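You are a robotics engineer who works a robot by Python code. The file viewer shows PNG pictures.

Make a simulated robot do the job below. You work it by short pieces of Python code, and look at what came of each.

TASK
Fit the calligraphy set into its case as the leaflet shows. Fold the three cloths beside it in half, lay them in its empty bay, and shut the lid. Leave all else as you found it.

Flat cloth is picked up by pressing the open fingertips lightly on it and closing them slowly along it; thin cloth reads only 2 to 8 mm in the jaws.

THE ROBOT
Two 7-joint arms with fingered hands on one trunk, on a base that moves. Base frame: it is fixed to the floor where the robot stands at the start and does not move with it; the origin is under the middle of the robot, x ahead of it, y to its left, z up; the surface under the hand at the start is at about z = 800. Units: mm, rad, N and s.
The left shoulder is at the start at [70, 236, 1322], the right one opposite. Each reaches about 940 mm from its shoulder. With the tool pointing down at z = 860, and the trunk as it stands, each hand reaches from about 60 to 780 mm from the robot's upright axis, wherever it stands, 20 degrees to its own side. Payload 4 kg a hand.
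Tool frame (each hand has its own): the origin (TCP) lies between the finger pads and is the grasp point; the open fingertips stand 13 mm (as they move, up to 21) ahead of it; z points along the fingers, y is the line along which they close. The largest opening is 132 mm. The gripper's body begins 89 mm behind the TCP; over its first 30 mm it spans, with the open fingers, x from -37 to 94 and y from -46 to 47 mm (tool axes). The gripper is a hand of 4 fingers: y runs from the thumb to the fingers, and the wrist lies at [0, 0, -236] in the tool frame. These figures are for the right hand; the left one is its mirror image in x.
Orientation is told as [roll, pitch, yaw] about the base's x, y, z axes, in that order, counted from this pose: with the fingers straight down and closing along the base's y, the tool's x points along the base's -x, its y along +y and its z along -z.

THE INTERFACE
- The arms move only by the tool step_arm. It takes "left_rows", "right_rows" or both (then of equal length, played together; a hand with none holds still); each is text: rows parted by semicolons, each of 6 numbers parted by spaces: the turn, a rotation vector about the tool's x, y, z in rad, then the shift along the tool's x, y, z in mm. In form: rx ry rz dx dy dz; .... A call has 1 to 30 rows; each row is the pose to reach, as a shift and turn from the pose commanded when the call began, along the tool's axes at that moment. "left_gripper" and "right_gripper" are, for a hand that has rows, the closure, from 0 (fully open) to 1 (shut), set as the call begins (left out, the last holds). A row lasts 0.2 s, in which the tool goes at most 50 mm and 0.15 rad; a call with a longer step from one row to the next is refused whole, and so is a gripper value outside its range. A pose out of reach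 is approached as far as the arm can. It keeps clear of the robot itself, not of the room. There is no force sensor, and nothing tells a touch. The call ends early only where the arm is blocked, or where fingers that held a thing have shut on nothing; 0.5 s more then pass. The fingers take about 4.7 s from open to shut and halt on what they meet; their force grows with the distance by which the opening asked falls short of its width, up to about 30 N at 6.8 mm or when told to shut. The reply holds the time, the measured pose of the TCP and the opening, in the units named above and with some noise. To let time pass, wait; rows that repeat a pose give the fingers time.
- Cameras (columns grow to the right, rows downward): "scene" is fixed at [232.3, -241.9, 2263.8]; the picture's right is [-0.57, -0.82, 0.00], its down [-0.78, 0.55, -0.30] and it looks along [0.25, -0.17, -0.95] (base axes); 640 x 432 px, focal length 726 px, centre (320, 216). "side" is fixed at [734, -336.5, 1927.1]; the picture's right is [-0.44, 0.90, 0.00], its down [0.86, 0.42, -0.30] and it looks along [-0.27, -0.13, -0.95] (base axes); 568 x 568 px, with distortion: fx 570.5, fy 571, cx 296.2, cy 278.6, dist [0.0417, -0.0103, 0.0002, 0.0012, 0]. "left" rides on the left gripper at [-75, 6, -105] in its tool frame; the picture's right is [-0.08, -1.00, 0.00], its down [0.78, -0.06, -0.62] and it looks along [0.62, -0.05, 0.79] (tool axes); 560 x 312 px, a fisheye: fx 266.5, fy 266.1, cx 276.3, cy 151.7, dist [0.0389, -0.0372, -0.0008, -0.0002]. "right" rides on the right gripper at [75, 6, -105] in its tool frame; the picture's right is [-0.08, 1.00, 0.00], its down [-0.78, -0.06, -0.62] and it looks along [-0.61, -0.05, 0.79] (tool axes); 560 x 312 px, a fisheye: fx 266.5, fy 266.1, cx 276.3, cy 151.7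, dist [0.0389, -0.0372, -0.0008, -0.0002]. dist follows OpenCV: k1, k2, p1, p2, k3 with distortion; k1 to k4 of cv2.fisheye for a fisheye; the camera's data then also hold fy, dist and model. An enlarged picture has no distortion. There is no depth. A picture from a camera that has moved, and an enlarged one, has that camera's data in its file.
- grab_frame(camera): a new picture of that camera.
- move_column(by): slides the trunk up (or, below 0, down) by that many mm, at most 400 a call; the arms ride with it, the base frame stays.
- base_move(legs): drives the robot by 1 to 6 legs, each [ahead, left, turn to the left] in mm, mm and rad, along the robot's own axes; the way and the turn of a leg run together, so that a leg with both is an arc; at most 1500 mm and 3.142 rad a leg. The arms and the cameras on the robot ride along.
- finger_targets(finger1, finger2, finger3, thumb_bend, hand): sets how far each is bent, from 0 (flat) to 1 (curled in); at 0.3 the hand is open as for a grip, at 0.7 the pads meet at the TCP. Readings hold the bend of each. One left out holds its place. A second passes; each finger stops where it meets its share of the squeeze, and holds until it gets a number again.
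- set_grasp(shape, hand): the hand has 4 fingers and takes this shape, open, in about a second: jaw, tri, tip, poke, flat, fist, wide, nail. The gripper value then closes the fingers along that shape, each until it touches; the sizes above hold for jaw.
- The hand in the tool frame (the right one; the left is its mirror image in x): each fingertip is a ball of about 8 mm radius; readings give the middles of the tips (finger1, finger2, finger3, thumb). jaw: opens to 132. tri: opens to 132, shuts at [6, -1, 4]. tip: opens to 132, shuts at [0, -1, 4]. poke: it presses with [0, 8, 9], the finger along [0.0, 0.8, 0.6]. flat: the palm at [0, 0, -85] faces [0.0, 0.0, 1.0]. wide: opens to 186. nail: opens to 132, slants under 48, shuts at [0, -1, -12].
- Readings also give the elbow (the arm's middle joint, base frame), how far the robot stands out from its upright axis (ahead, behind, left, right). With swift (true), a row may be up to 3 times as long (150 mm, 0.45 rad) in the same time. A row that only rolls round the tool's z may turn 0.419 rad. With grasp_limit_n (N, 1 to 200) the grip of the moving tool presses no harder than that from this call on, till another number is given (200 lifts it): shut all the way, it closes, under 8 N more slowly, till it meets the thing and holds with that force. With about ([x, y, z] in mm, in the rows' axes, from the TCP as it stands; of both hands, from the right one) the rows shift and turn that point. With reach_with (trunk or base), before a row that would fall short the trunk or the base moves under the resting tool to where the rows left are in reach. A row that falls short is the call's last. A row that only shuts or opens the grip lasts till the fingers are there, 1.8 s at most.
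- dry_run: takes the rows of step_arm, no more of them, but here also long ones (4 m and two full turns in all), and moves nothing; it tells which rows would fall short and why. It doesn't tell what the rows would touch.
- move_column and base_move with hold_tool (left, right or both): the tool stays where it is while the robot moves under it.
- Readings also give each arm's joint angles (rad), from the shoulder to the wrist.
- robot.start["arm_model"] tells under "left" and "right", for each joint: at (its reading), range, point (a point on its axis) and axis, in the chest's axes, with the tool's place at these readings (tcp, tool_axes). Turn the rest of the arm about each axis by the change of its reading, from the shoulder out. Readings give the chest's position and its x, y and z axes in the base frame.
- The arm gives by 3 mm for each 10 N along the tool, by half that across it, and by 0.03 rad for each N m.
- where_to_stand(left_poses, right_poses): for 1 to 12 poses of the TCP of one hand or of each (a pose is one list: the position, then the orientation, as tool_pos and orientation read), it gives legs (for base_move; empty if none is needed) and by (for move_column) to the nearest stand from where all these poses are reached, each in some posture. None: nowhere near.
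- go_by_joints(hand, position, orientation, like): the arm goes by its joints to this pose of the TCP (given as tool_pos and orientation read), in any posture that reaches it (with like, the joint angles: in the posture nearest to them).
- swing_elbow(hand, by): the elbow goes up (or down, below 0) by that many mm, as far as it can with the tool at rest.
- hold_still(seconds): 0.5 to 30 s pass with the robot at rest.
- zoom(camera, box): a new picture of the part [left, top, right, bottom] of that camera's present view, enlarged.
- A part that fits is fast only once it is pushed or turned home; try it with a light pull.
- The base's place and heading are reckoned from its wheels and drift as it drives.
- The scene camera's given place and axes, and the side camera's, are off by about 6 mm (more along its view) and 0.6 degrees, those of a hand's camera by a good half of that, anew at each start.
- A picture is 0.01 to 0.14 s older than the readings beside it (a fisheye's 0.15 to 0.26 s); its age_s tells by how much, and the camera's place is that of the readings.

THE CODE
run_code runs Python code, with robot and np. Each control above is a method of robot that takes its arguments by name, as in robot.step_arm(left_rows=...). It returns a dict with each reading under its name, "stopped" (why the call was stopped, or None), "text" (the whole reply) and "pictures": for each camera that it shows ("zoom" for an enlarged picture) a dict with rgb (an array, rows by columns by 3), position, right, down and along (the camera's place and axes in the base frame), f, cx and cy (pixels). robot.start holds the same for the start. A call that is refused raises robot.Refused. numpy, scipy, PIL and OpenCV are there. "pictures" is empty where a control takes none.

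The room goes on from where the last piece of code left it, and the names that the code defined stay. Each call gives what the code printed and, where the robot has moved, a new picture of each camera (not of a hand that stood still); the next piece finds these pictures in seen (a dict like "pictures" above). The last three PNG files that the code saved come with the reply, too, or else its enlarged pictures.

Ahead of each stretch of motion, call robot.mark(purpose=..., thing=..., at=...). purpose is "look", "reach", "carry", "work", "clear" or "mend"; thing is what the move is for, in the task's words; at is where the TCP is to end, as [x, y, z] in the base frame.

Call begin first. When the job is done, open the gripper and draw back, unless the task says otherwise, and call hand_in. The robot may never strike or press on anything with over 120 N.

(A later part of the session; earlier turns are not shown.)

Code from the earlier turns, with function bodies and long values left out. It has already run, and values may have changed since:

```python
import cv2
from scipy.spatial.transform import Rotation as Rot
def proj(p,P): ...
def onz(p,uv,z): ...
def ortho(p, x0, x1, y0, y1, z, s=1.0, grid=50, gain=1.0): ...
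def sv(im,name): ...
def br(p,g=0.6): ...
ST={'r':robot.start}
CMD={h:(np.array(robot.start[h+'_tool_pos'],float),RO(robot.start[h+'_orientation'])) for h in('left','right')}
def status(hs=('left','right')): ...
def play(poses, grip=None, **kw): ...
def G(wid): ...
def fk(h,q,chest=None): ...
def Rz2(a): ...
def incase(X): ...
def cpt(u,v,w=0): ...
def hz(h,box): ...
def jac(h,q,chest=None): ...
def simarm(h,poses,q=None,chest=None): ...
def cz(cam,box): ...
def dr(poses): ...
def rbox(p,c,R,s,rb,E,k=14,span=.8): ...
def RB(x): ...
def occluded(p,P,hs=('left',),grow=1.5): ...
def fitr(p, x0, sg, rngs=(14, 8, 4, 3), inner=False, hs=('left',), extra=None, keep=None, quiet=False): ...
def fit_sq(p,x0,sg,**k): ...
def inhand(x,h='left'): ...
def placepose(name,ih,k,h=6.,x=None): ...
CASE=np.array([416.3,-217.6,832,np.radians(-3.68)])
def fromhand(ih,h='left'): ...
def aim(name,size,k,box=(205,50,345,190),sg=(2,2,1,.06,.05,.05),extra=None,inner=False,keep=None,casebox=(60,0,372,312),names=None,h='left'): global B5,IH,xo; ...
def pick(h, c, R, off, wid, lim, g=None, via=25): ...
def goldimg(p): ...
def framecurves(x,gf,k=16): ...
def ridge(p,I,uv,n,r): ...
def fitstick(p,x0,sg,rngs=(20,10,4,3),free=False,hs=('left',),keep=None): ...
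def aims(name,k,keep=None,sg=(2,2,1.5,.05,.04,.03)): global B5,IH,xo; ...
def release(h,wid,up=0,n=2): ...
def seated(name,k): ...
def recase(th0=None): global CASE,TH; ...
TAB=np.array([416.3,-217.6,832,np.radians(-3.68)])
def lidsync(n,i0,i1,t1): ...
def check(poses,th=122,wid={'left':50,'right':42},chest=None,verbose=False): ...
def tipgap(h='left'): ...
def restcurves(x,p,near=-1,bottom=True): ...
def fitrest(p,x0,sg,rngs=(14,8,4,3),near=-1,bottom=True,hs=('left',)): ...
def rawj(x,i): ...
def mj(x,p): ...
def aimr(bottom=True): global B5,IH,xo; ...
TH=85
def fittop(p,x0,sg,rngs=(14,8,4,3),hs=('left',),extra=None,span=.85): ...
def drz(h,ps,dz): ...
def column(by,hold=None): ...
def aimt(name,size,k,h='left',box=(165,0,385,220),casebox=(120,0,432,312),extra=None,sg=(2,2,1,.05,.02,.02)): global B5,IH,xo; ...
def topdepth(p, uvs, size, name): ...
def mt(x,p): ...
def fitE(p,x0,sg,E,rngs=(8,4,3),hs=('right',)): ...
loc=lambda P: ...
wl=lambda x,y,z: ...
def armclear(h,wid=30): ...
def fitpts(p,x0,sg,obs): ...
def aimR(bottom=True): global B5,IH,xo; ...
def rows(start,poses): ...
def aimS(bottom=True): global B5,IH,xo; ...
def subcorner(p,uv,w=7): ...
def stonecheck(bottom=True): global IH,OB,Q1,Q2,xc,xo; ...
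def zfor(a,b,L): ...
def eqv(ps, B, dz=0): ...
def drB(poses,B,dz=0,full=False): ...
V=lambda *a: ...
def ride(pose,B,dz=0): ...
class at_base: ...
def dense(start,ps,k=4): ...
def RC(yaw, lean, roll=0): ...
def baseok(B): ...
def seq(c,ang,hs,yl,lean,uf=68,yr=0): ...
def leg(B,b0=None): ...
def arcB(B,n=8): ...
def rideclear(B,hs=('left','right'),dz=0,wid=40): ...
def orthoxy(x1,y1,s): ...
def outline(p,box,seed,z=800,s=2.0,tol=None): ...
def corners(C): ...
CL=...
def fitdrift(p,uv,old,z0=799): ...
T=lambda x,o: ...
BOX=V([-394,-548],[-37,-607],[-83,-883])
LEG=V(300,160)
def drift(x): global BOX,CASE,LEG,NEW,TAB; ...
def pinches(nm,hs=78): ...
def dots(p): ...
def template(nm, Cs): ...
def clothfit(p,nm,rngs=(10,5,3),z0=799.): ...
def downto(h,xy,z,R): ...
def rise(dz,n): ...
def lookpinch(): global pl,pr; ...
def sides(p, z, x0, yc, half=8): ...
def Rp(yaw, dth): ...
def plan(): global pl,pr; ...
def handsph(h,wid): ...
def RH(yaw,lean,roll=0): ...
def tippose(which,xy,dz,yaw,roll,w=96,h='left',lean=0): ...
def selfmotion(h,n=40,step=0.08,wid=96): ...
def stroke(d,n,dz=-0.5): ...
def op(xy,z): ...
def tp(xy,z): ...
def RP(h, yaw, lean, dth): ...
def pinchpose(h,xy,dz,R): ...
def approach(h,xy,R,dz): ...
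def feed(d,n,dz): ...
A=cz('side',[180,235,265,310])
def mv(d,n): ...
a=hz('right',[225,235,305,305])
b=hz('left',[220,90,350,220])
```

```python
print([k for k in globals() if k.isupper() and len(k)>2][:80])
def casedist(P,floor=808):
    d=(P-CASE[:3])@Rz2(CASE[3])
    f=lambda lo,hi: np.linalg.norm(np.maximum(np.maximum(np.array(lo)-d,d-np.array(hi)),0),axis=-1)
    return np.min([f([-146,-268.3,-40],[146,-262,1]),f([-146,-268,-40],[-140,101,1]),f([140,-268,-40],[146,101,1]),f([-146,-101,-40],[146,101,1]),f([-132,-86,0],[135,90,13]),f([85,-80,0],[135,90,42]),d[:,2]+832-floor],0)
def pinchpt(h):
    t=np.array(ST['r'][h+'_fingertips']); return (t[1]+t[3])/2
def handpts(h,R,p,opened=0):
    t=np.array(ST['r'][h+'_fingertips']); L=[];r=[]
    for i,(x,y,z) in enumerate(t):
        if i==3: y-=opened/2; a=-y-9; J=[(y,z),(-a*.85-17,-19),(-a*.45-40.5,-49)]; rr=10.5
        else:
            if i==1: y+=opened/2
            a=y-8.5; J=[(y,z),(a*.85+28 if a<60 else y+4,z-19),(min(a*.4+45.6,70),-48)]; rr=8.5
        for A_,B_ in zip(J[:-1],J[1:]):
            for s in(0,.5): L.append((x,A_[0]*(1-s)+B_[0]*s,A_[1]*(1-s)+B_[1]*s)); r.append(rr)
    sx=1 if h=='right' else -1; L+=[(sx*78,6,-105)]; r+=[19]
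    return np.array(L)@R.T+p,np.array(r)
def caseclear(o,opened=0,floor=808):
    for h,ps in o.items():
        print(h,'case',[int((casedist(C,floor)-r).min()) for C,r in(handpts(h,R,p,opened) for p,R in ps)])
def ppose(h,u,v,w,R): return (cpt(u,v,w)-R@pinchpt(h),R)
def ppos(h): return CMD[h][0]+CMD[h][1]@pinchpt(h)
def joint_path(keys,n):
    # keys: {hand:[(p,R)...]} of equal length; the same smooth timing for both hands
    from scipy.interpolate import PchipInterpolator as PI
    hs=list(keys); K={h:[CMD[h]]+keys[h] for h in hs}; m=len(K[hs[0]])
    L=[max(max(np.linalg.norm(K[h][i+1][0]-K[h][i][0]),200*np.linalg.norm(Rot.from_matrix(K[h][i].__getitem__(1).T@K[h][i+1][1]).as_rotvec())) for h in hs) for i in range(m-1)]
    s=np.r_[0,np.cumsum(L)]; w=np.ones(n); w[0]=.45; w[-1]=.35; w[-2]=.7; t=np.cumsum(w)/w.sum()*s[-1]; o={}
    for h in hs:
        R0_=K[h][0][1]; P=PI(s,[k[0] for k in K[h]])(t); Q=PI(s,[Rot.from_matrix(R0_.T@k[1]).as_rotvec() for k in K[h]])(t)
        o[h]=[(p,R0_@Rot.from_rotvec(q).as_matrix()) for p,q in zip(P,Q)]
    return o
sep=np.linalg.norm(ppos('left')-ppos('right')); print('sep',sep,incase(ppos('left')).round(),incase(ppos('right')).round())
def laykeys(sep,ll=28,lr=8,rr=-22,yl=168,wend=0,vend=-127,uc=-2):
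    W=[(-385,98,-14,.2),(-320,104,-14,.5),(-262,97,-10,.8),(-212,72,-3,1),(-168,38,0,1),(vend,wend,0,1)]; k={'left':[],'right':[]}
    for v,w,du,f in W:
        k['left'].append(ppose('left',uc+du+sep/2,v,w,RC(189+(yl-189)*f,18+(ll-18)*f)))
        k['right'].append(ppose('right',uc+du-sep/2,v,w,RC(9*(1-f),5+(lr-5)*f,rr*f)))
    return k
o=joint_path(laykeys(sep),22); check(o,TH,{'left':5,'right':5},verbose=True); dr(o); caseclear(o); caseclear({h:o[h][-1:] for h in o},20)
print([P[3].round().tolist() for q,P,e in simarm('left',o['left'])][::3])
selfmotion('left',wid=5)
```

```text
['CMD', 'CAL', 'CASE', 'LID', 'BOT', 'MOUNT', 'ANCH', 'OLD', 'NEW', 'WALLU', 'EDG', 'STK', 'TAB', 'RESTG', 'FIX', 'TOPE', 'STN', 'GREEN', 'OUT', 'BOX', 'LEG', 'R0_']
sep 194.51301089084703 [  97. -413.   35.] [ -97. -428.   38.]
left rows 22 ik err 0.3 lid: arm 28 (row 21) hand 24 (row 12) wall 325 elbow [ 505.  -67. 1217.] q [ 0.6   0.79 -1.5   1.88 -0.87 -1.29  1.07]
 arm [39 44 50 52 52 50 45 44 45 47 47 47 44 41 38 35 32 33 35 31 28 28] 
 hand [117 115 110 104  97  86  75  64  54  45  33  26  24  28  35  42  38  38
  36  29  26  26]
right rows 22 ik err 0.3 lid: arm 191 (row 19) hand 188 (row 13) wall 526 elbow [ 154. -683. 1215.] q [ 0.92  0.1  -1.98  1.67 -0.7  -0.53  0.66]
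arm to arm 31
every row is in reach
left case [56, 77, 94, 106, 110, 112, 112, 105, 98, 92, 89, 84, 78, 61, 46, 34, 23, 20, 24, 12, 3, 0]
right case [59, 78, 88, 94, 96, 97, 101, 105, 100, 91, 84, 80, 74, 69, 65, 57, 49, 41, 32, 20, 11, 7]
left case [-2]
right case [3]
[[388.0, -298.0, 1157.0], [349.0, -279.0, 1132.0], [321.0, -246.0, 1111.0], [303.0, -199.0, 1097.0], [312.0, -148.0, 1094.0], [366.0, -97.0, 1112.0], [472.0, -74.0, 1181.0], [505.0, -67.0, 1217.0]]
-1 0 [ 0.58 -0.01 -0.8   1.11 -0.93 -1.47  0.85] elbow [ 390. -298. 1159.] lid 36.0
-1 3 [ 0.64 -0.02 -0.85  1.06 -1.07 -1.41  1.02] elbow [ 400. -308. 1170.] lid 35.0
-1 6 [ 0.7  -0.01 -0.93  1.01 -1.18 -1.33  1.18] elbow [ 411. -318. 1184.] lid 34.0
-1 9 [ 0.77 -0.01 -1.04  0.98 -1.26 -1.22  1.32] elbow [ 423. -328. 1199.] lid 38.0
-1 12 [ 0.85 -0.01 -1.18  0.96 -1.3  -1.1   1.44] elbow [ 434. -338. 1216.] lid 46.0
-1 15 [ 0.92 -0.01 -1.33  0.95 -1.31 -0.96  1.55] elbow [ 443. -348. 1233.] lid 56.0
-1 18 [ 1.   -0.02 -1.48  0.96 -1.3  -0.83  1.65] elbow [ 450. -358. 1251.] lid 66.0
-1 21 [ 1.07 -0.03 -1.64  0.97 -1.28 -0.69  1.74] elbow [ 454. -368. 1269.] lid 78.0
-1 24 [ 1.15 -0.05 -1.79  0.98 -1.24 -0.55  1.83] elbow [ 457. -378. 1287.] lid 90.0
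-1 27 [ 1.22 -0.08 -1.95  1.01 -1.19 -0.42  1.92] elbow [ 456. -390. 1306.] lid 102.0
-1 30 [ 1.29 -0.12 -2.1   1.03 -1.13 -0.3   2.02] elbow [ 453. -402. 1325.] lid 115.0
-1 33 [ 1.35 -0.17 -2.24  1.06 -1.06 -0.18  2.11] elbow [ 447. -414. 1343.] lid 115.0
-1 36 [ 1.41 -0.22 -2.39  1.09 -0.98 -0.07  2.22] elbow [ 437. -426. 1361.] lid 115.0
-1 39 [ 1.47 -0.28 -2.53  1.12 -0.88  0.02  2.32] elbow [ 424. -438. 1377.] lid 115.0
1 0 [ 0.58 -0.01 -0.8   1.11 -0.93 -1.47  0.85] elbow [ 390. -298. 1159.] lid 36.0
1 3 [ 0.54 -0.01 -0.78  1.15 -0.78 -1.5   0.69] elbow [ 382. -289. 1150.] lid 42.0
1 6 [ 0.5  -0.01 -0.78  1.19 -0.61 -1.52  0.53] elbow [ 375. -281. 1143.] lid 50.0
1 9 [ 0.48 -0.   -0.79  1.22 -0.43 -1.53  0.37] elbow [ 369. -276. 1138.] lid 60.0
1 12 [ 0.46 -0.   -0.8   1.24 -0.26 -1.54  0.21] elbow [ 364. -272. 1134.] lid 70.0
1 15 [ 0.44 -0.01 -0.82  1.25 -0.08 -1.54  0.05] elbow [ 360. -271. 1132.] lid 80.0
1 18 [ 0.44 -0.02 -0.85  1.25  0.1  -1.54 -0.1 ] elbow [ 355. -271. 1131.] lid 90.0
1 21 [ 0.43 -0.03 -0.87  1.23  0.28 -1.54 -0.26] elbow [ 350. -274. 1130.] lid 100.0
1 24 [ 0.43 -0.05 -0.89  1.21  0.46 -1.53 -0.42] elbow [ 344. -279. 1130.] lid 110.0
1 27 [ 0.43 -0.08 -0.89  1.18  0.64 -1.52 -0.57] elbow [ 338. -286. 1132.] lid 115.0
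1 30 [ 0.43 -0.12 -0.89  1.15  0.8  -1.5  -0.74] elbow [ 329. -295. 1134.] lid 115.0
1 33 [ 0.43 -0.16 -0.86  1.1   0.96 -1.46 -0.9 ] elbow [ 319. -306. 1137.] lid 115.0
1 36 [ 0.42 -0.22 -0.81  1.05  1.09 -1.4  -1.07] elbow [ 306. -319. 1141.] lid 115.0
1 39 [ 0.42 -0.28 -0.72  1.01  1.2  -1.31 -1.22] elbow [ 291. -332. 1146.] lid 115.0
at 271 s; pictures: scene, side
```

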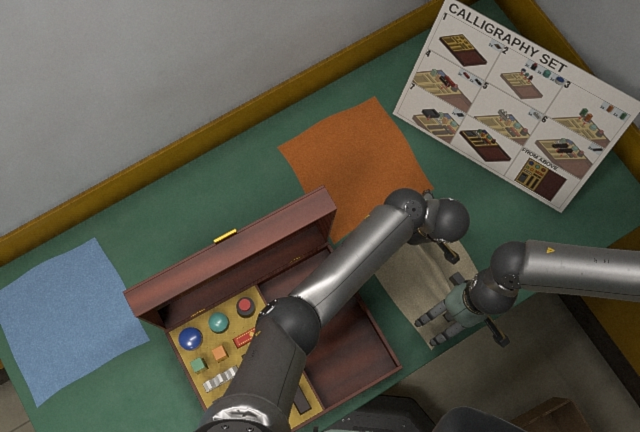

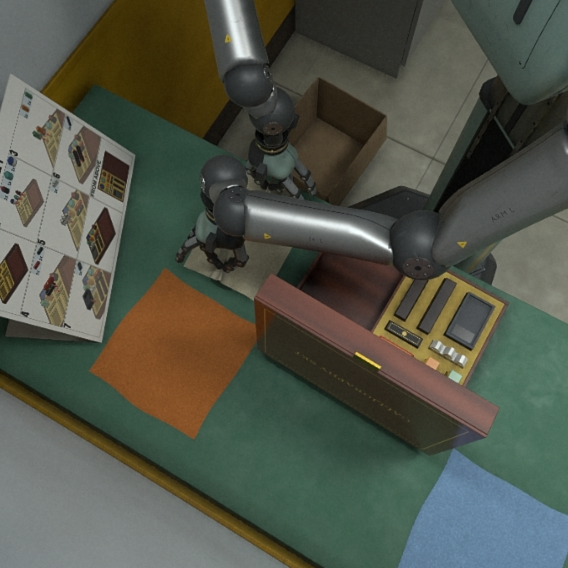

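```python
k=laykeys(sep,vend=-131,wend=2); o=joint_path({h:k[h][:3] for h in k},12)
robot.mark(purpose='carry',thing='beige cloth',at=[float(x) for x in k['left'][-1][0]])
try: play(o)
except RuntimeError: pass
status(); print(armclear('left',10))
pr=hz('right',[130,0,430,312]); pl=hz('left',[130,0,430,312]); sv(np.hstack([br(pl),br(pr)]),'a.png')
A=cz('side',[220,170,400,340]); B_=cz('scene',[250,210,450,400]); sv(br(A,.7),'b.png'); sv(br(B_,.7),'c.png')
```

```text
left [ 475.6 -472.6  933.6] [ -3.9  25.6 167.4] w 0.0 err [0.3 1.2 0.2] [0.1 0.1 0.3] elbow [316.1, -153.1, 1096.0] q [0.096, 0.152, -0.457, 1.864, -1.173, -1.808, 0.515]
right [ 283.9 -446.   933.7] [17.6 -8.  -2.5] w 7.8 err [-0.4  0.7 -0.1] [ 0.2 -0.1 -0.1] elbow [113.8, -785.0, 1303.1] q [1.185, 0.398, -1.906, 2.044, -0.923, -0.452, 0.792]
t 274.4 chest [43.3, -285.7, 1436.7] base [42.7, -283.7, -0.686] stopped None
54.18918009492113
at 275 s; pictures: scene, right, left, side, a.png, b.png, c.png
```

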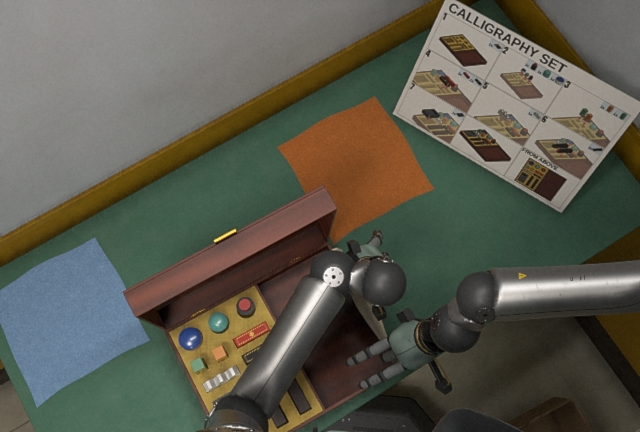

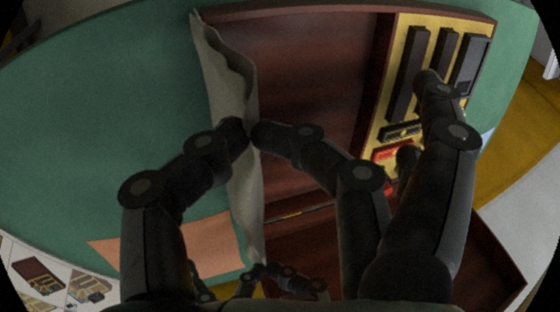

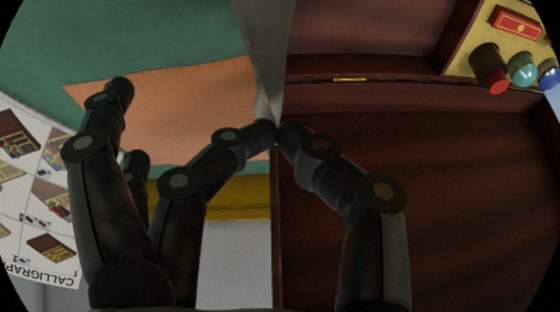

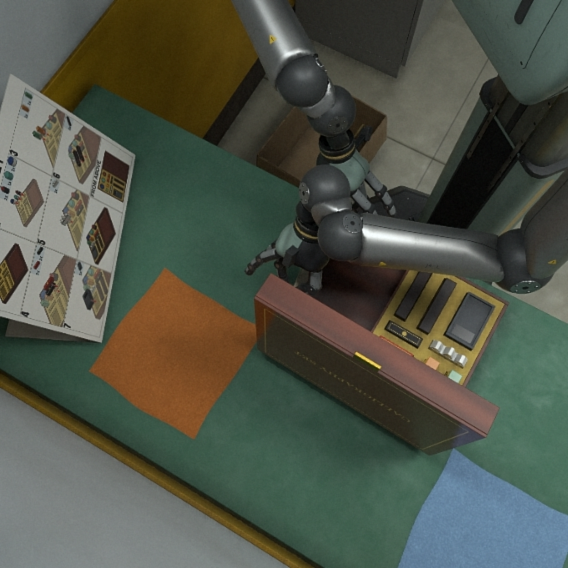

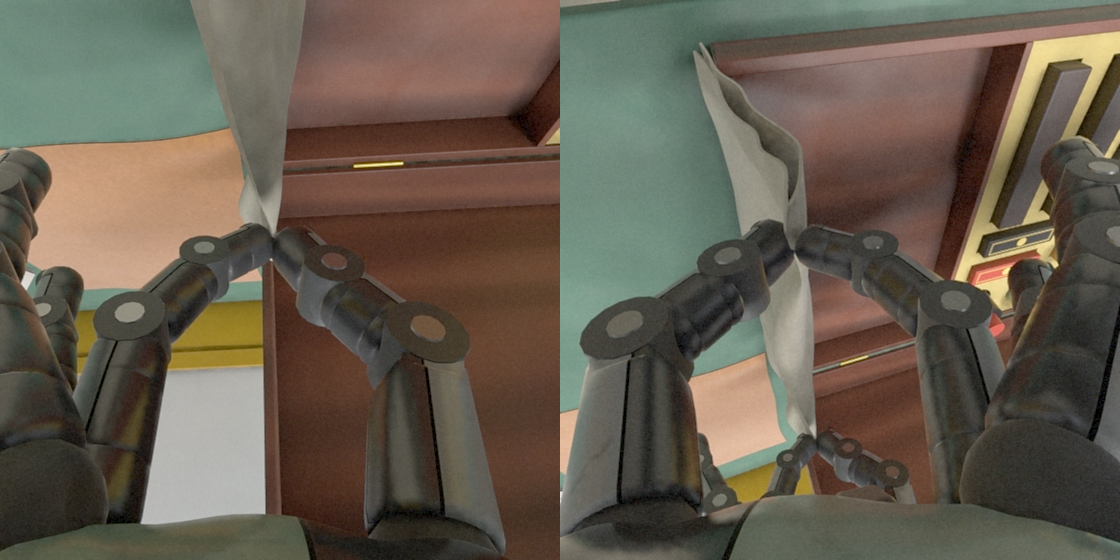

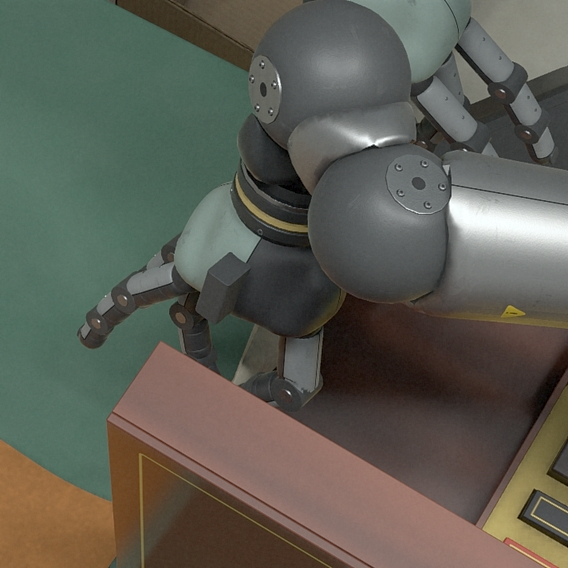

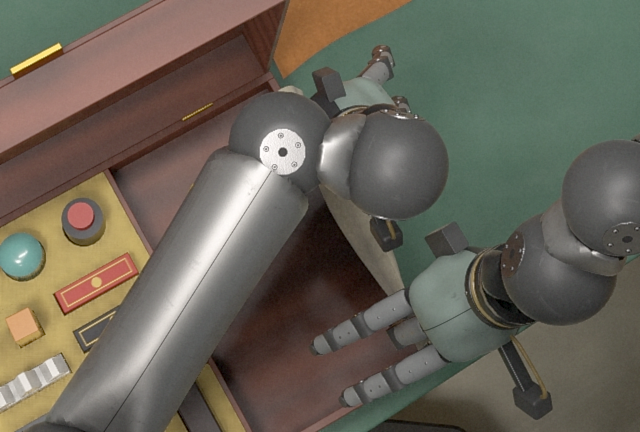

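```python
def casewire():
    L=[]
    for (u0,u1,v0,v1,w) in[(-146,146,-268.3,101,1),(-140,140,-262,-101,1),(-140,140,-262,-101,-27)]:
        c=[cpt(u0,v0,w),cpt(u1,v0,w),cpt(u1,v1,w),cpt(u0,v1,w)]
        for i in range(4): L.append(np.linspace(c[i],c[(i+1)%4],30))
    return L
def ov(p,L,g=.55):
    im=br(p,g).copy()
    for c in L:
        for u in proj(p,c):
            if np.isfinite(u).all() and np.abs(u).max()<3000: cv2.circle(im,(int(round(u[0])),int(round(u[1]))),1,(0,255,255),-1)
    return im
a=hz('right',[160,0,300,140]); b=hz('left',[190,0,340,150]); sv(np.hstack([ov(b,casewire()),ov(a,casewire())]),'a.png')
print(incase(ppos('left')).round(),incase(ppos('right')).round())
for z in(805,812,820): print(z,incase(onz(pr,(137,50),z)).round(),incase(onz(pr,(141,43),z)).round())
```

```text
[  86. -262.   97.] [-109. -262.   97.]
805 [-143. -278.  -27.] [-146. -276.  -27.]
812 [-145. -278.  -20.] [-148. -276.  -20.]
820 [-147. -278.  -12.] [-149. -276.  -12.]
at 275 s; pictures: a.png
```

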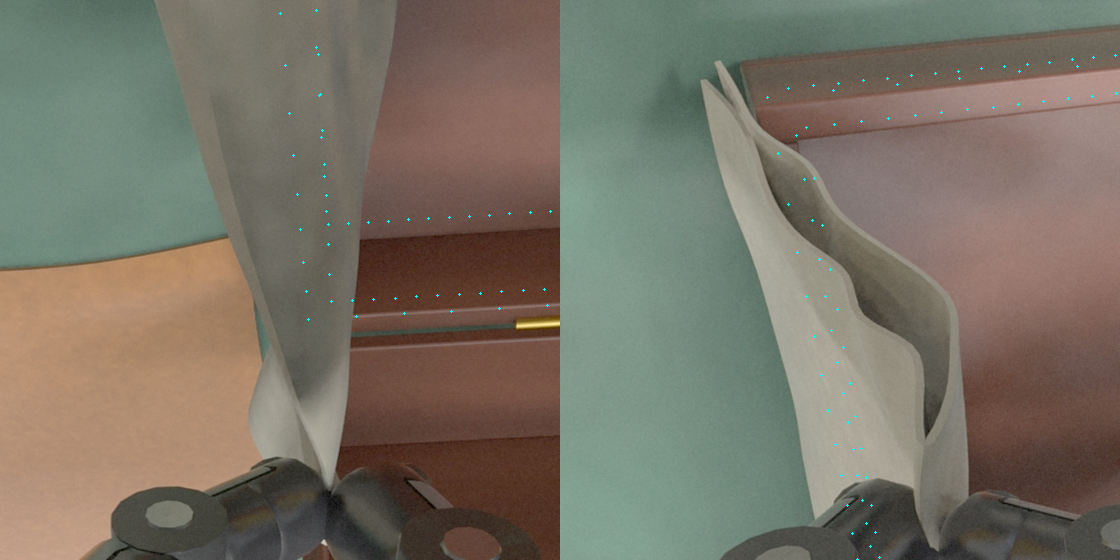

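```python
k={'left':[],'right':[]}
for v,w,uc in[(-240,92,0),(-205,70,4),(-166,38,4),(-131,3,4)]:
    k['left'].append(ppose('left',uc+sep/2+1,v,w,RC(168,29))); k['right'].append(ppose('right',uc-sep/2,v,w,RC(0,8,-22)))
o=joint_path(k,11); check(o,TH,{'left':5,'right':5},verbose=True); dr(o); caseclear(o)
robot.mark(purpose='carry',thing='beige cloth',at=[float(x) for x in k['left'][-1][0]])
try: play(o)
except RuntimeError: pass
status(); print(armclear('left',10))
pr=hz('right',[30,0,430,312]); pl=hz('left',[30,0,430,312]); sv(np.hstack([br(pl),br(pr)]),'a.png')
A=cz('side',[270,200,440,360]); B_=cz('scene',[230,230,420,420]); sv(br(A,.7),'b.png'); sv(br(B_,.7),'c.png')
```

```text
left rows 11 ik err 0.3 lid: arm 28 (row 10) hand 15 (row 1) wall 331 elbow [ 499.  -61. 1213.] q [ 0.56  0.79 -1.45  1.87 -0.82 -1.31  0.99]
 arm [51 47 42 38 36 34 34 36 32 30 28] 
 hand [22 15 19 27 35 31 31 34 26 21 20]
right rows 11 ik err 0.3 lid: arm 186 (row 8) hand 179 (row 2) wall 520 elbow [ 156. -684. 1220.] q [ 0.93  0.1  -1.98  1.67 -0.71 -0.51  0.67]
arm to arm 36
every row is in reach
left case [85, 78, 65, 49, 37, 26, 21, 25, 15, 6, 1]
right case [80, 77, 74, 71, 64, 56, 48, 36, 23, 15, 10]
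left [ 502.3 -341.7  838.8] [ -6.2  28.1 162.5] w 0.0 err [ 1.4  2.2 -0.7] [-0.3  0.3  0.1] elbow [495.0, -51.8, 1214.0] q [0.534, 0.812, -1.431, 1.89, -0.735, -1.311, 0.911]
right [ 309.3 -317.   840.6] [22.2 -7.9 -4.2] w 7.8 err [-0.5  0.6  0.1] [ 0.2  0.1 -0. ] elbow [156.0, -685.1, 1221.0] q [0.939, 0.093, -1.988, 1.674, -0.702, -0.508, 0.677]
t 277.9 chest [44.4, -284.1, 1437.0] base [42.7, -283.6, -0.686] stopped None
30.211084990510855
at 278 s; pictures: scene, right, left, side, a.png, b.png, c.png
```

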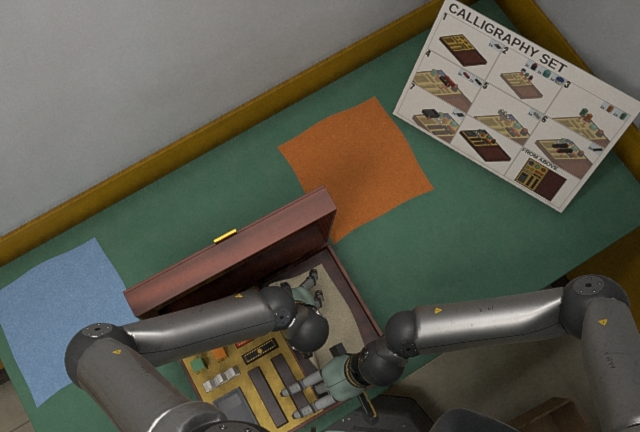

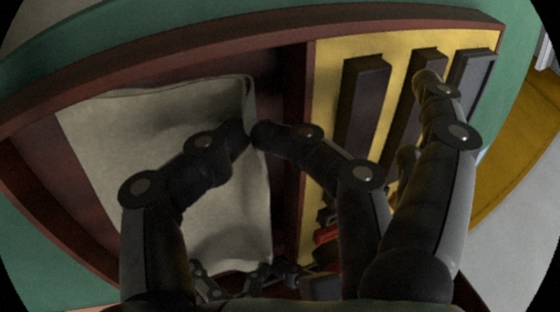

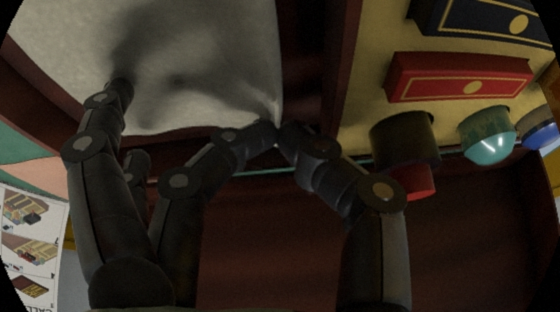

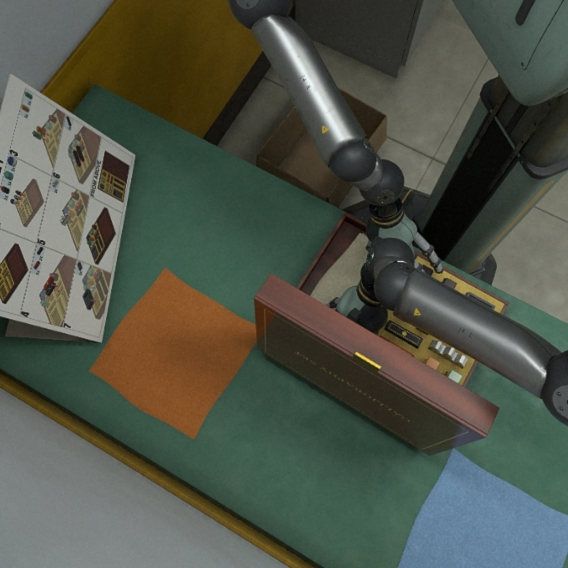

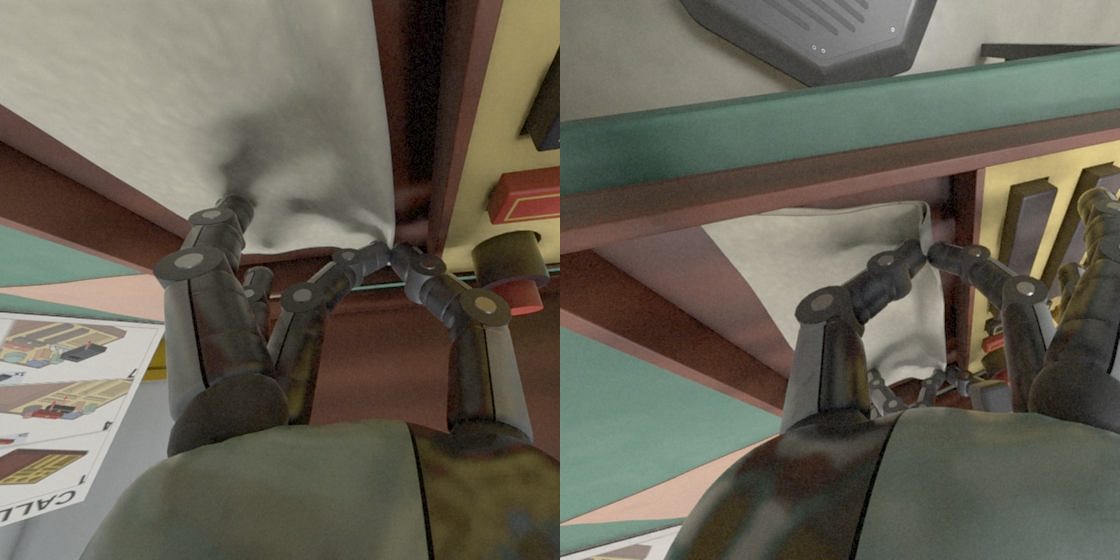

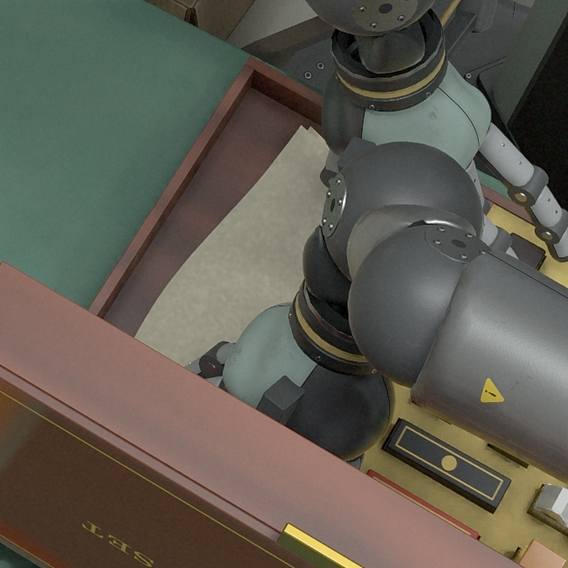

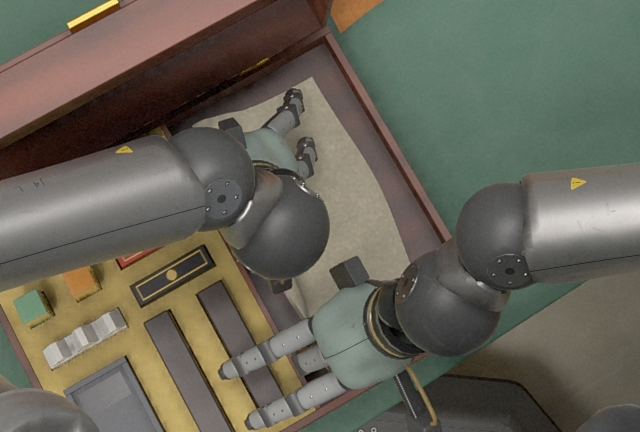

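```python
def caseortho(p,w=-25,s=2.5,gain=1.5,box=(-160,160,-285,-75)):
    q=dict(p); Q=Rz2(-CASE[3]); q['position']=Q@(p['position']-CASE[:3])
    for k_ in('right','down','along'): q[k_]=Q@p[k_]
    return ortho(q,box[0],box[1],box[2],box[3],w,s=s,grid=20,gain=gain)
sv(np.hstack([caseortho(A),caseortho(B_)]),'a.png')
a=hz('right',[40,40,300,200]); sv(br(a,.5),'b.png')
```

```text
at 278 s; pictures: a.png, b.png
```

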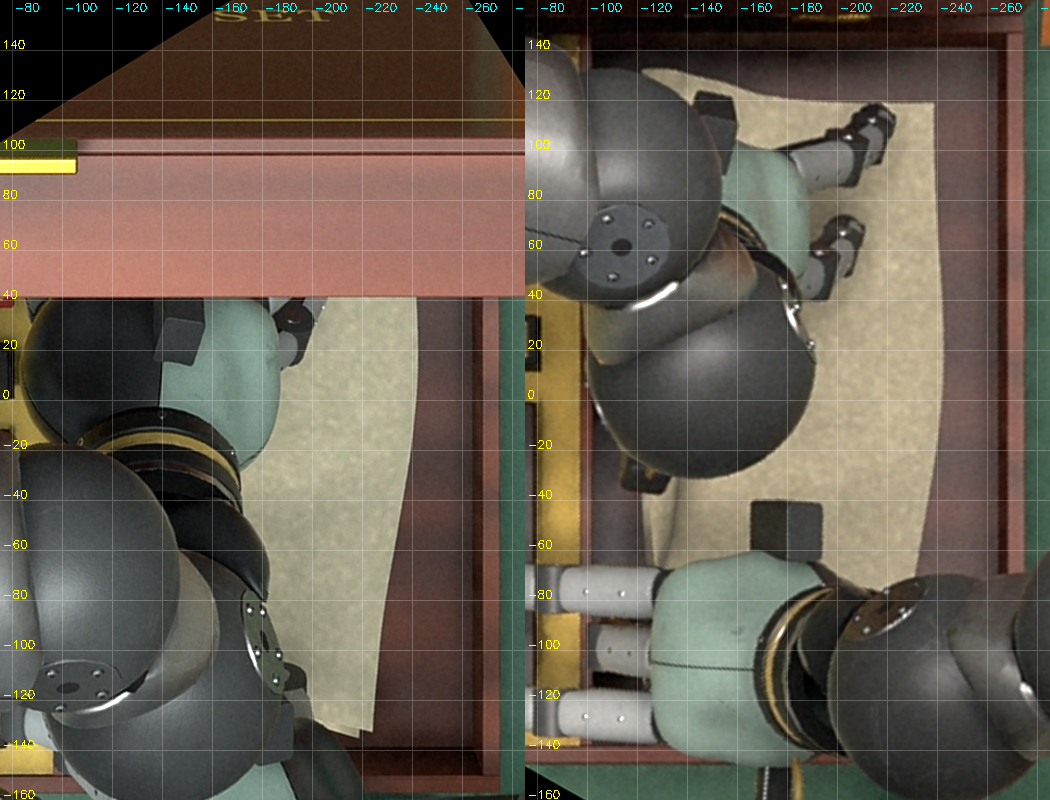

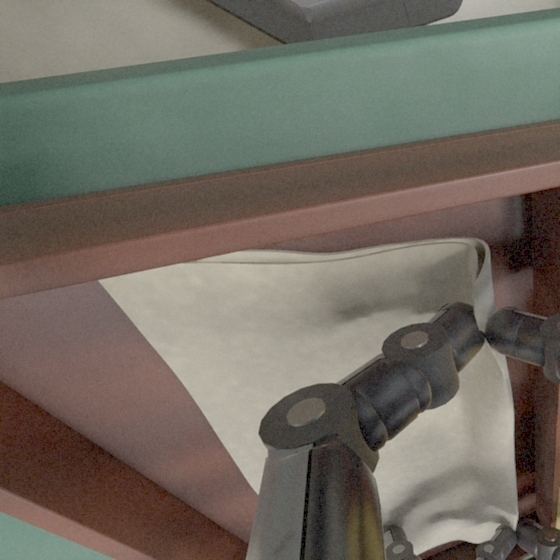

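```python
cv=Rz2(CASE[3])[:,1]; cu=Rz2(CASE[3])[:,0]
robot.mark(purpose='clear',thing='beige cloth',at=[float(x) for x in CMD['left'][0]+[0,0,55]])
play({'right':[(CMD['right'][0]+3*cv+[0,0,-6],CMD['right'][1])],'left':[(CMD['left'][0]-1.5*cv+[0,0,0],CMD['left'][1])]})
o={'right':[(CMD['right'][0]+[0,0,z],CMD['right'][1]) for z in(0,0,2,10,25,42,52)],'left':[(CMD['left'][0]-cv*d-cu*e+[0,0,z],CMD['left'][1]) for d,e,z in((1.5,0,0),(3,0,1),(5,0,4),(8,2,12),(12,6,27),(16,12,44),(18,15,54))]}
play(o,{'left':G(16),'right':G(16)}); status(); print(armclear('left',16))
pr=hz('right',[30,0,430,312]); pl=hz('left',[30,0,430,312]); sv(np.hstack([br(pl),br(pr)]),'a.png')
A=cz('side',[270,200,440,360]); B_=cz('scene',[230,230,420,420]); sv(np.hstack([caseortho(A),caseortho(B_)]),'b.png')
```

```text
left [ 484.5 -362.2  893. ] [ -6.3  28.1 162.5] w 17.4 err [-0.1  0.1 -0.5] [-0.2  0.3  0.1] elbow [400.9, -35.1, 1146.0] q [0.101, 0.62, -0.744, 2.011, -1.136, -1.552, 0.801]
right [ 309.7 -314.1  886.7] [22.2 -7.9 -4.2] w 16.9 err [-0.3  0.5  0.2] [ 0.2  0.1 -0. ] elbow [163.9, -693.9, 1236.2] q [0.988, 0.101, -1.916, 1.792, -0.831, -0.538, 0.798]
t 281.1 chest [43.9, -283.8, 1437.0] base [42.7, -283.6, -0.686] stopped None
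52.44574892666829
at 281 s; pictures: scene, right, left, side, a.png, b.png
```

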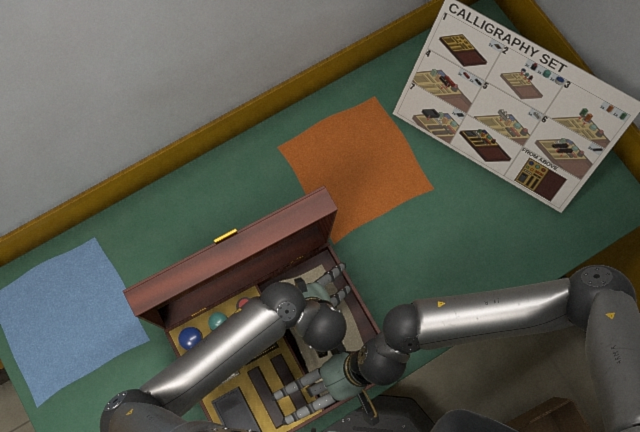

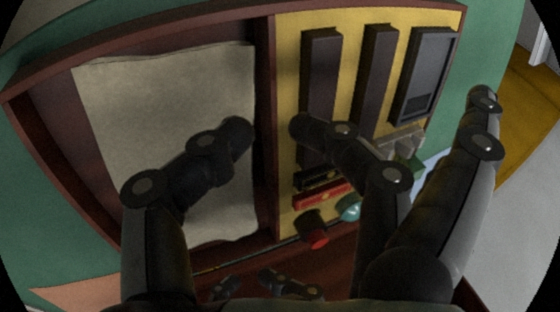

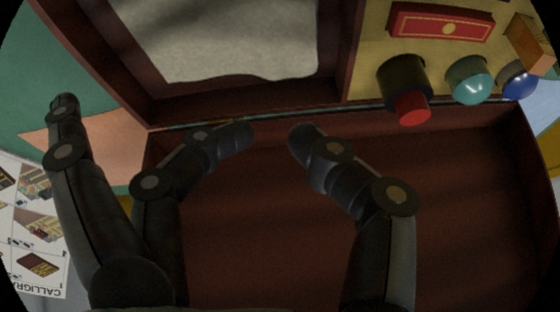

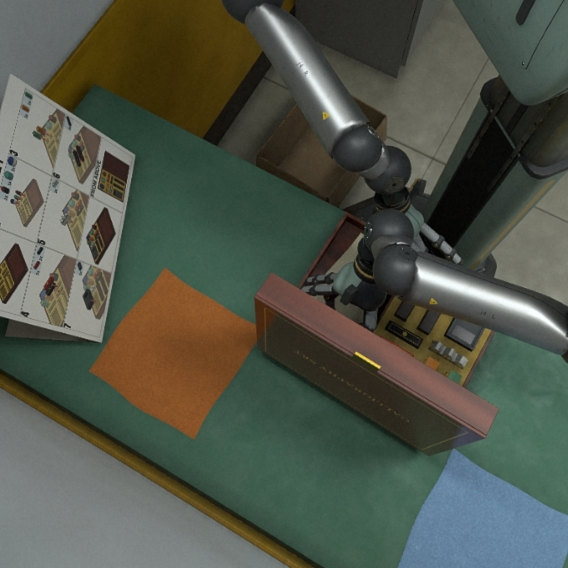

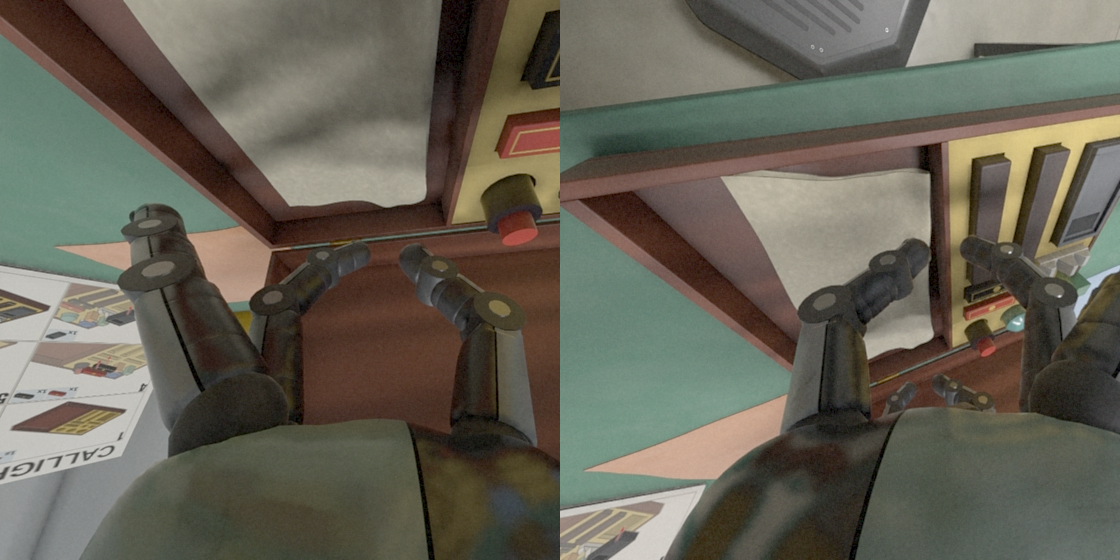

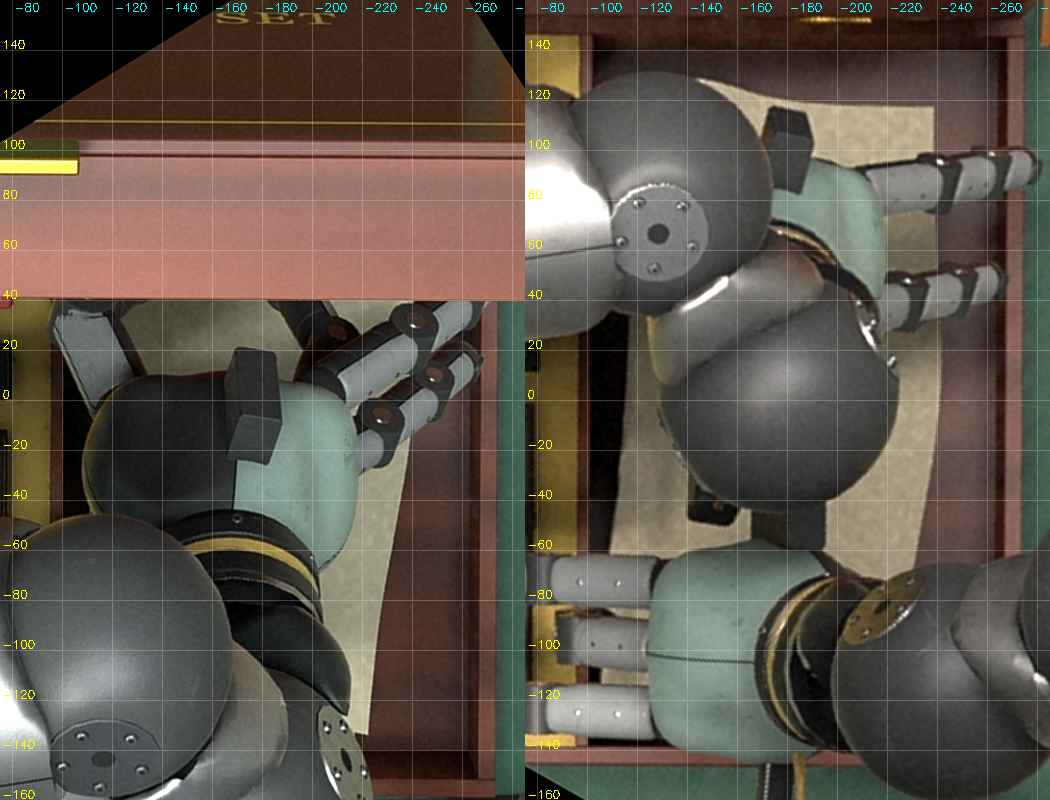

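```python
print(CL['orange'].round(1)); PF,PN,ang=pinches('orange',98); print(PF,PN,ang)
def baseok(B):
    p=V(B[0],B[1]); d=1e9
    for a,b in zip(BOX[:-1],BOX[1:]):
        t=np.clip((p-a)@(b-a)/((b-a)@(b-a)),0,1); d=min(d,np.linalg.norm(p-a-t*(b-a)))
    Q=Rz2(np.radians(B[2]))[:2,:2]; e=lambda q: -((np.r_[q,0]-TAB[:3])@Rz2(TAB[3]))[0]-168
    return round(d),round(np.linalg.norm(p-LEG)),round(min(e(p+Q@V(-25,s*110)) for s in(1,-1)))
print(incase(V(225,-620,800)),((V(226,-620,800)-TAB[:3])@Rz2(TAB[3])).round())
selfmotion('left',n=46,wid=16)
```

```text
[[ 536.1 -495. ]
 [ 518.8 -742.1]
 [ 768.7 -762. ]
 [ 785.8 -514.7]]
orange 1 edges 121.8 -124.6
orange -1 edges 125.7 -123.5
[ 749.95620492 -637.04531004] [ 554.68804075 -620.05647597] -4.531313471142376
[-156.58909283 -429.9182739   -32.        ] [-172. -423.  -32.]
-1 0 [ 0.1   0.62 -0.74  2.01 -1.14 -1.55  0.8 ] elbow [ 402.  -32. 1145.] lid 50.0
-1 3 [ 0.1   0.66 -0.79  2.03 -0.95 -1.54  0.67] elbow [ 408.  -23. 1152.] lid 50.0
-1 6 [ 0.11  0.7  -0.84  2.04 -0.76 -1.53  0.53] elbow [ 414.  -15. 1159.] lid 50.0
-1 9 [ 0.11  0.73 -0.89  2.06 -0.57 -1.53  0.4 ] elbow [ 419.   -9. 1164.] lid 50.0
-1 12 [ 0.13  0.75 -0.95  2.06 -0.38 -1.52  0.26] elbow [ 423.   -5. 1169.] lid 50.0
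-1 15 [ 0.14  0.77 -1.01  2.07 -0.2  -1.52  0.13] elbow [ 428.   -3. 1174.] lid 50.0
-1 18 [ 0.17  0.78 -1.08  2.07 -0.01 -1.52 -0.  ] elbow [ 433.   -4. 1177.] lid 50.0
-1 21 [ 0.2   0.79 -1.15  2.07  0.18 -1.52 -0.13] elbow [ 438.   -6. 1179.] lid 50.0
-1 24 [ 0.23  0.79 -1.23  2.07  0.36 -1.52 -0.26] elbow [ 443.  -11. 1180.] lid 50.0
-1 27 [ 0.26  0.79 -1.3   2.06  0.55 -1.53 -0.39] elbow [ 447.  -17. 1181.] lid 50.0
-1 30 [ 0.3   0.77 -1.38  2.05  0.73 -1.53 -0.52] elbow [ 451.  -25. 1180.] lid 50.0
-1 33 [ 0.34  0.75 -1.45  2.03  0.91 -1.54 -0.65] elbow [ 455.  -35. 1179.] lid 50.0
-1 36 [ 0.38  0.73 -1.52  2.02  1.09 -1.55 -0.78] elbow [ 459.  -46. 1178.] lid 50.0
-1 39 [ 0.43  0.7  -1.59  2.    1.27 -1.56 -0.91] elbow [ 463.  -60. 1177.] lid 50.0
-1 42 [ 0.48  0.68 -1.67  1.97  1.45 -1.59 -1.03] elbow [ 469.  -76. 1177.] lid 44.0
1 0 [ 0.1   0.62 -0.74  2.01 -1.14 -1.55  0.8 ] elbow [ 402.  -32. 1145.] lid 50.0
1 3 [ 0.1   0.57 -0.7   1.99 -1.32 -1.57  0.93] elbow [ 394.  -43. 1137.] lid 48.0
at 281 s; pictures: none, as the robot has not moved
```

```python
RL=RP('left',ang,17,0.7); RR=RP('right',ang,3,0.4)
k={'left':[(cpt(76,-262,75),RC(170,25)),(V(468,-580,905),RL)],'right':[(cpt(-112,-240,70),RC(0,6,-12)),(V(276,-565,905),RR)]}
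o1=joint_path(k,9); check(o1,TH,{'left':30,'right':30},verbose=True); dr(o1); caseclear(o1)
qL=simarm('left',o1['left'])[-1][0]; qR=simarm('right',o1['right'])[-1][0]
class as_if:
    def __init__(s,q,poses): s.q=q; s.p=poses
    def __enter__(s):
        s.r=ST['r']; s.c=dict(CMD); r=dict(s.r)
        for h in s.q: r[h+'_joint angles']=list(s.q[h]); CMD[h]=s.p[h]
        ST['r']=r
    def __exit__(s,*a): ST['r']=s.r; CMD.update(s.c)
def swung(h,q0,zel):
    q=np.array(q0); P0,R0_=fk(h,q)
    for i in range(200):
        for it in range(4):
            P,R,J=jac(h,q); q=q+np.linalg.pinv(J)@np.r_[P0[-1]-P[-1],300*Rot.from_matrix(R0_@R.T).as_rotvec()]
        if P[3][2]>=zel: break
        nv=np.linalg.svd(J)[2][-1]; nv*=np.sign(fk(h,q+1e-3*nv)[0][3][2]-fk(h,q)[0][3][2]); q=q+0.04*nv
    return q
end={h:o1[h][-1] for h in o1}
with as_if({'left':qL,'right':qR},end): selfmotion('left',n=37,wid=30)
qU=swung('left',qL,1315); print(qU.round(2))
for B2 in[(150,-338,-41),(165,-345,-38),(160,-345,-35)]:
  with as_if({'left':qU,'right':qR},end):
    print('==',B2,baseok(B2)); rideclear(B2,('left',))
    with at_base(B2):
        k={h:[pinchpose(h,P,50,R),pinchpose(h,P,0,R)] for h,P,R in(('left',PF,RL),('right',PN,RR))}
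        o2=joint_path(k,10); check(o2,TH,{'left':42,'right':42},verbose=True)
```

```text
left rows 9 ik err 0.1 lid: arm 31 (row 7) hand 38 (row 2) wall 365 elbow [ 354. -243. 1121.] q [ 0.36  0.02 -0.58  1.44 -0.99 -1.64  0.57]
 arm [53 54 54 51 45 39 32 31 32] 
 hand [47 48 38 40 45 52 64 72 78]
right rows 9 ik err 0.2 lid: arm 187 (row 0) hand 194 (row 4) wall 524 elbow [ 117. -789. 1323.] q [ 1.25  0.41 -1.96  1.92 -1.13 -0.48  0.85]
arm to arm 21
every row is in reach
left case [43, 55, 59, 59, 61, 65, 79, 83, 82]
right case [46, 55, 56, 53, 56, 61, 76, 76, 75]
-1 0 [ 0.36  0.02 -0.58  1.44 -0.99 -1.64  0.57] elbow [ 354. -243. 1121.] lid 32.0
-1 3 [ 0.34  0.04 -0.6   1.47 -0.81 -1.64  0.42] elbow [ 352. -235. 1118.] lid 38.0
-1 6 [ 0.33  0.06 -0.64  1.5  -0.62 -1.64  0.27] elbow [ 351. -227. 1116.] lid 46.0
-1 9 [ 0.32  0.07 -0.68  1.52 -0.44 -1.63  0.12] elbow [ 351. -221. 1114.] lid 55.0
-1 12 [ 0.32  0.08 -0.72  1.54 -0.25 -1.63 -0.02] elbow [ 351. -217. 1113.] lid 66.0
-1 15 [ 0.32  0.09 -0.77  1.54 -0.07 -1.63 -0.16] elbow [ 352. -215. 1113.] lid 76.0
-1 18 [ 0.32  0.1  -0.81  1.54  0.12 -1.63 -0.31] elbow [ 353. -216. 1114.] lid 78.0
-1 21 [ 0.33  0.1  -0.86  1.53  0.31 -1.63 -0.45] elbow [ 355. -218. 1115.] lid 78.0
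-1 24 [ 0.35  0.09 -0.9   1.52  0.49 -1.64 -0.59] elbow [ 356. -222. 1116.] lid 78.0
-1 27 [ 0.36  0.08 -0.94  1.49  0.68 -1.64 -0.74] elbow [ 356. -228. 1118.] lid 78.0
-1 30 [ 0.38  0.06 -0.98  1.47  0.86 -1.64 -0.89] elbow [ 356. -237. 1120.] lid 78.0
-1 33 [ 0.4   0.04 -1.01  1.43  1.04 -1.64 -1.04] elbow [ 354. -246. 1123.] lid 78.0
-1 36 [ 0.42  0.01 -1.02  1.38  1.21 -1.64 -1.2 ] elbow [ 352. -257. 1126.] lid 78.0
1 0 [ 0.36  0.02 -0.58  1.44 -0.99 -1.64  0.57] elbow [ 354. -243. 1121.] lid 32.0
1 3 [ 0.39  0.   -0.56  1.4  -1.16 -1.64  0.72] elbow [ 357. -253. 1126.] lid 29.0
1 6 [ 0.42 -0.01 -0.55  1.35 -1.33 -1.63  0.88] elbow [ 361. -264. 1131.] lid 25.0
[ 1.25  0.11 -1.88  1.37 -1.26 -0.53  1.9 ]
== (150, -338, -41) (323, 526, 39)
[  56. -290.  -40.] (328, 514, 137) [('left', 72, array([ 480., -588.,  905.]))]
[  70. -297.  -40.] (325, 514, 123) [('left', 70, array([ 493., -596.,  905.]))]
[  83. -304.  -40.] (323, 515, 109) [('left', 71, array([ 505., -605.,  905.]))]
[  97. -310.  -40.] (322, 516, 95) [('left', 75, array([ 517., -613.,  905.]))]
[ 110. -317.  -40.] (321, 518, 81) [('left', 81, array([ 530., -621.,  905.]))]
[ 123. -324.  -41.] (321, 520, 67) [('left', 88, array([ 542., -630.,  905.]))]
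[ 137. -331.  -41.] (322, 523, 53) [('left', 96, array([ 554., -638.,  905.]))]
[ 150. -338.  -41.] (323, 526, 39) [('left', 100, array([ 566., -647.,  905.]))]
left rows 10 ik err 0.0 lid: arm 59 (row 9) hand 101 (row 0) wall 85 elbow [ 589. -406. 1276.] q [ 1.13  0.07 -1.99  0.63 -0.86 -0.21  1.3 ]
 arm [ 99 100 104 108 110 108 103  89  70  59] 
 hand [101 108 117 129 140 144 146 146 145 144]
right rows 10 ik err 0.2 lid: arm 100 (row 9) hand 26 (row 8) wall 256 elbow [ 318. -712. 1278.] q [ 1.12 -0.09 -1.99  0.94 -0.96 -0.17  0.44]
arm to arm 24
== (165, -345, -38) (326, 529, 30)
[  58. -291.  -39.] (327, 514, 136) [('left', 68, array([ 484., -587.,  905.]))]
[  73. -299.  -39.] (324, 515, 121) [('left', 64, array([ 500., -593.,  905.]))]
[  88. -307.  -39.] (322, 516, 106) [('left', 63, array([ 516., -600.,  905.]))]
[ 104. -315.  -39.] (321, 518, 91) [('left', 66, array([ 532., -606.,  905.]))]
[ 119. -322.  -38.] (321, 520, 75) [('left', 71, array([ 548., -613.,  905.]))]
[ 134. -330.  -38.] (321, 522, 60) [('left', 76, array([ 565., -619.,  905.]))]
[ 150. -337.  -38.] (323, 525, 45) [('left', 81, array([ 581., -625.,  905.]))]
[ 165. -345.  -38.] (326, 529, 30) [('left', 88, array([ 597., -632.,  905.]))]
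left rows 10 ik err 0.3 lid: arm 61 (row 9) hand 91 (row 0) wall 85 elbow [ 595. -404. 1275.] q [ 1.12  0.02 -2.    0.64 -0.87 -0.23  1.3 ]
 arm [ 96 101 107 110 111 108 102  87  70  61] 
 hand [ 91 105 117 131 141 145 146 145 145 144]
right rows 10 ik err 0.2 lid: arm 100 (row 9) hand 26 (row 8) wall 256 elbow [ 333. -742. 1278.] q [ 1.13  0.02 -1.98  1.1  -0.96 -0.24  0.52]
arm to arm 24
== (160, -345, -35) (323, 530, 40)
[  57. -292.  -39.] (326, 515, 138) [('left', 66, array([ 485., -584.,  905.]))]
[  72. -300.  -38.] (323, 516, 124) [('left', 59, array([ 502., -588.,  905.]))]
[  86. -308.  -38.] (320, 517, 110) [('left', 55, array([ 520., -592.,  905.]))]
[ 101. -315.  -37.] (319, 519, 96) [('left', 55, array([ 537., -596.,  905.]))]
[ 115. -323.  -37.] (318, 521, 82) [('left', 58, array([ 554., -599.,  905.]))]
[ 130. -330.  -36.] (319, 524, 68) [('left', 60, array([ 571., -602.,  905.]))]
[ 145. -338.  -36.] (320, 527, 54) [('left', 62, array([ 589., -606.,  905.]))]
[ 160. -345.  -35.] (323, 530, 40) [('left', 67, array([ 606., -609.,  905.]))]
left rows 10 ik err 0.1 lid: arm 46 (row 9) hand 75 (row 0) wall 85 elbow [ 557. -413. 1267.] q [ 1.09 -0.11 -2.02  0.43 -0.86 -0.15  1.21]
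 arm [ 86  95 102 105 104 100  92  75  57  46] 
 hand [ 75  95 112 129 139 145 146 145 145 144]
right rows 10 ik err 0.3 lid: arm 99 (row 3) hand 26 (row 3) wall 256 elbow [ 339. -750. 1280.] q [ 1.13  0.08 -1.97  1.14 -0.95 -0.25  0.55]
arm to arm 24
at 281 s; pictures: scene, side
```

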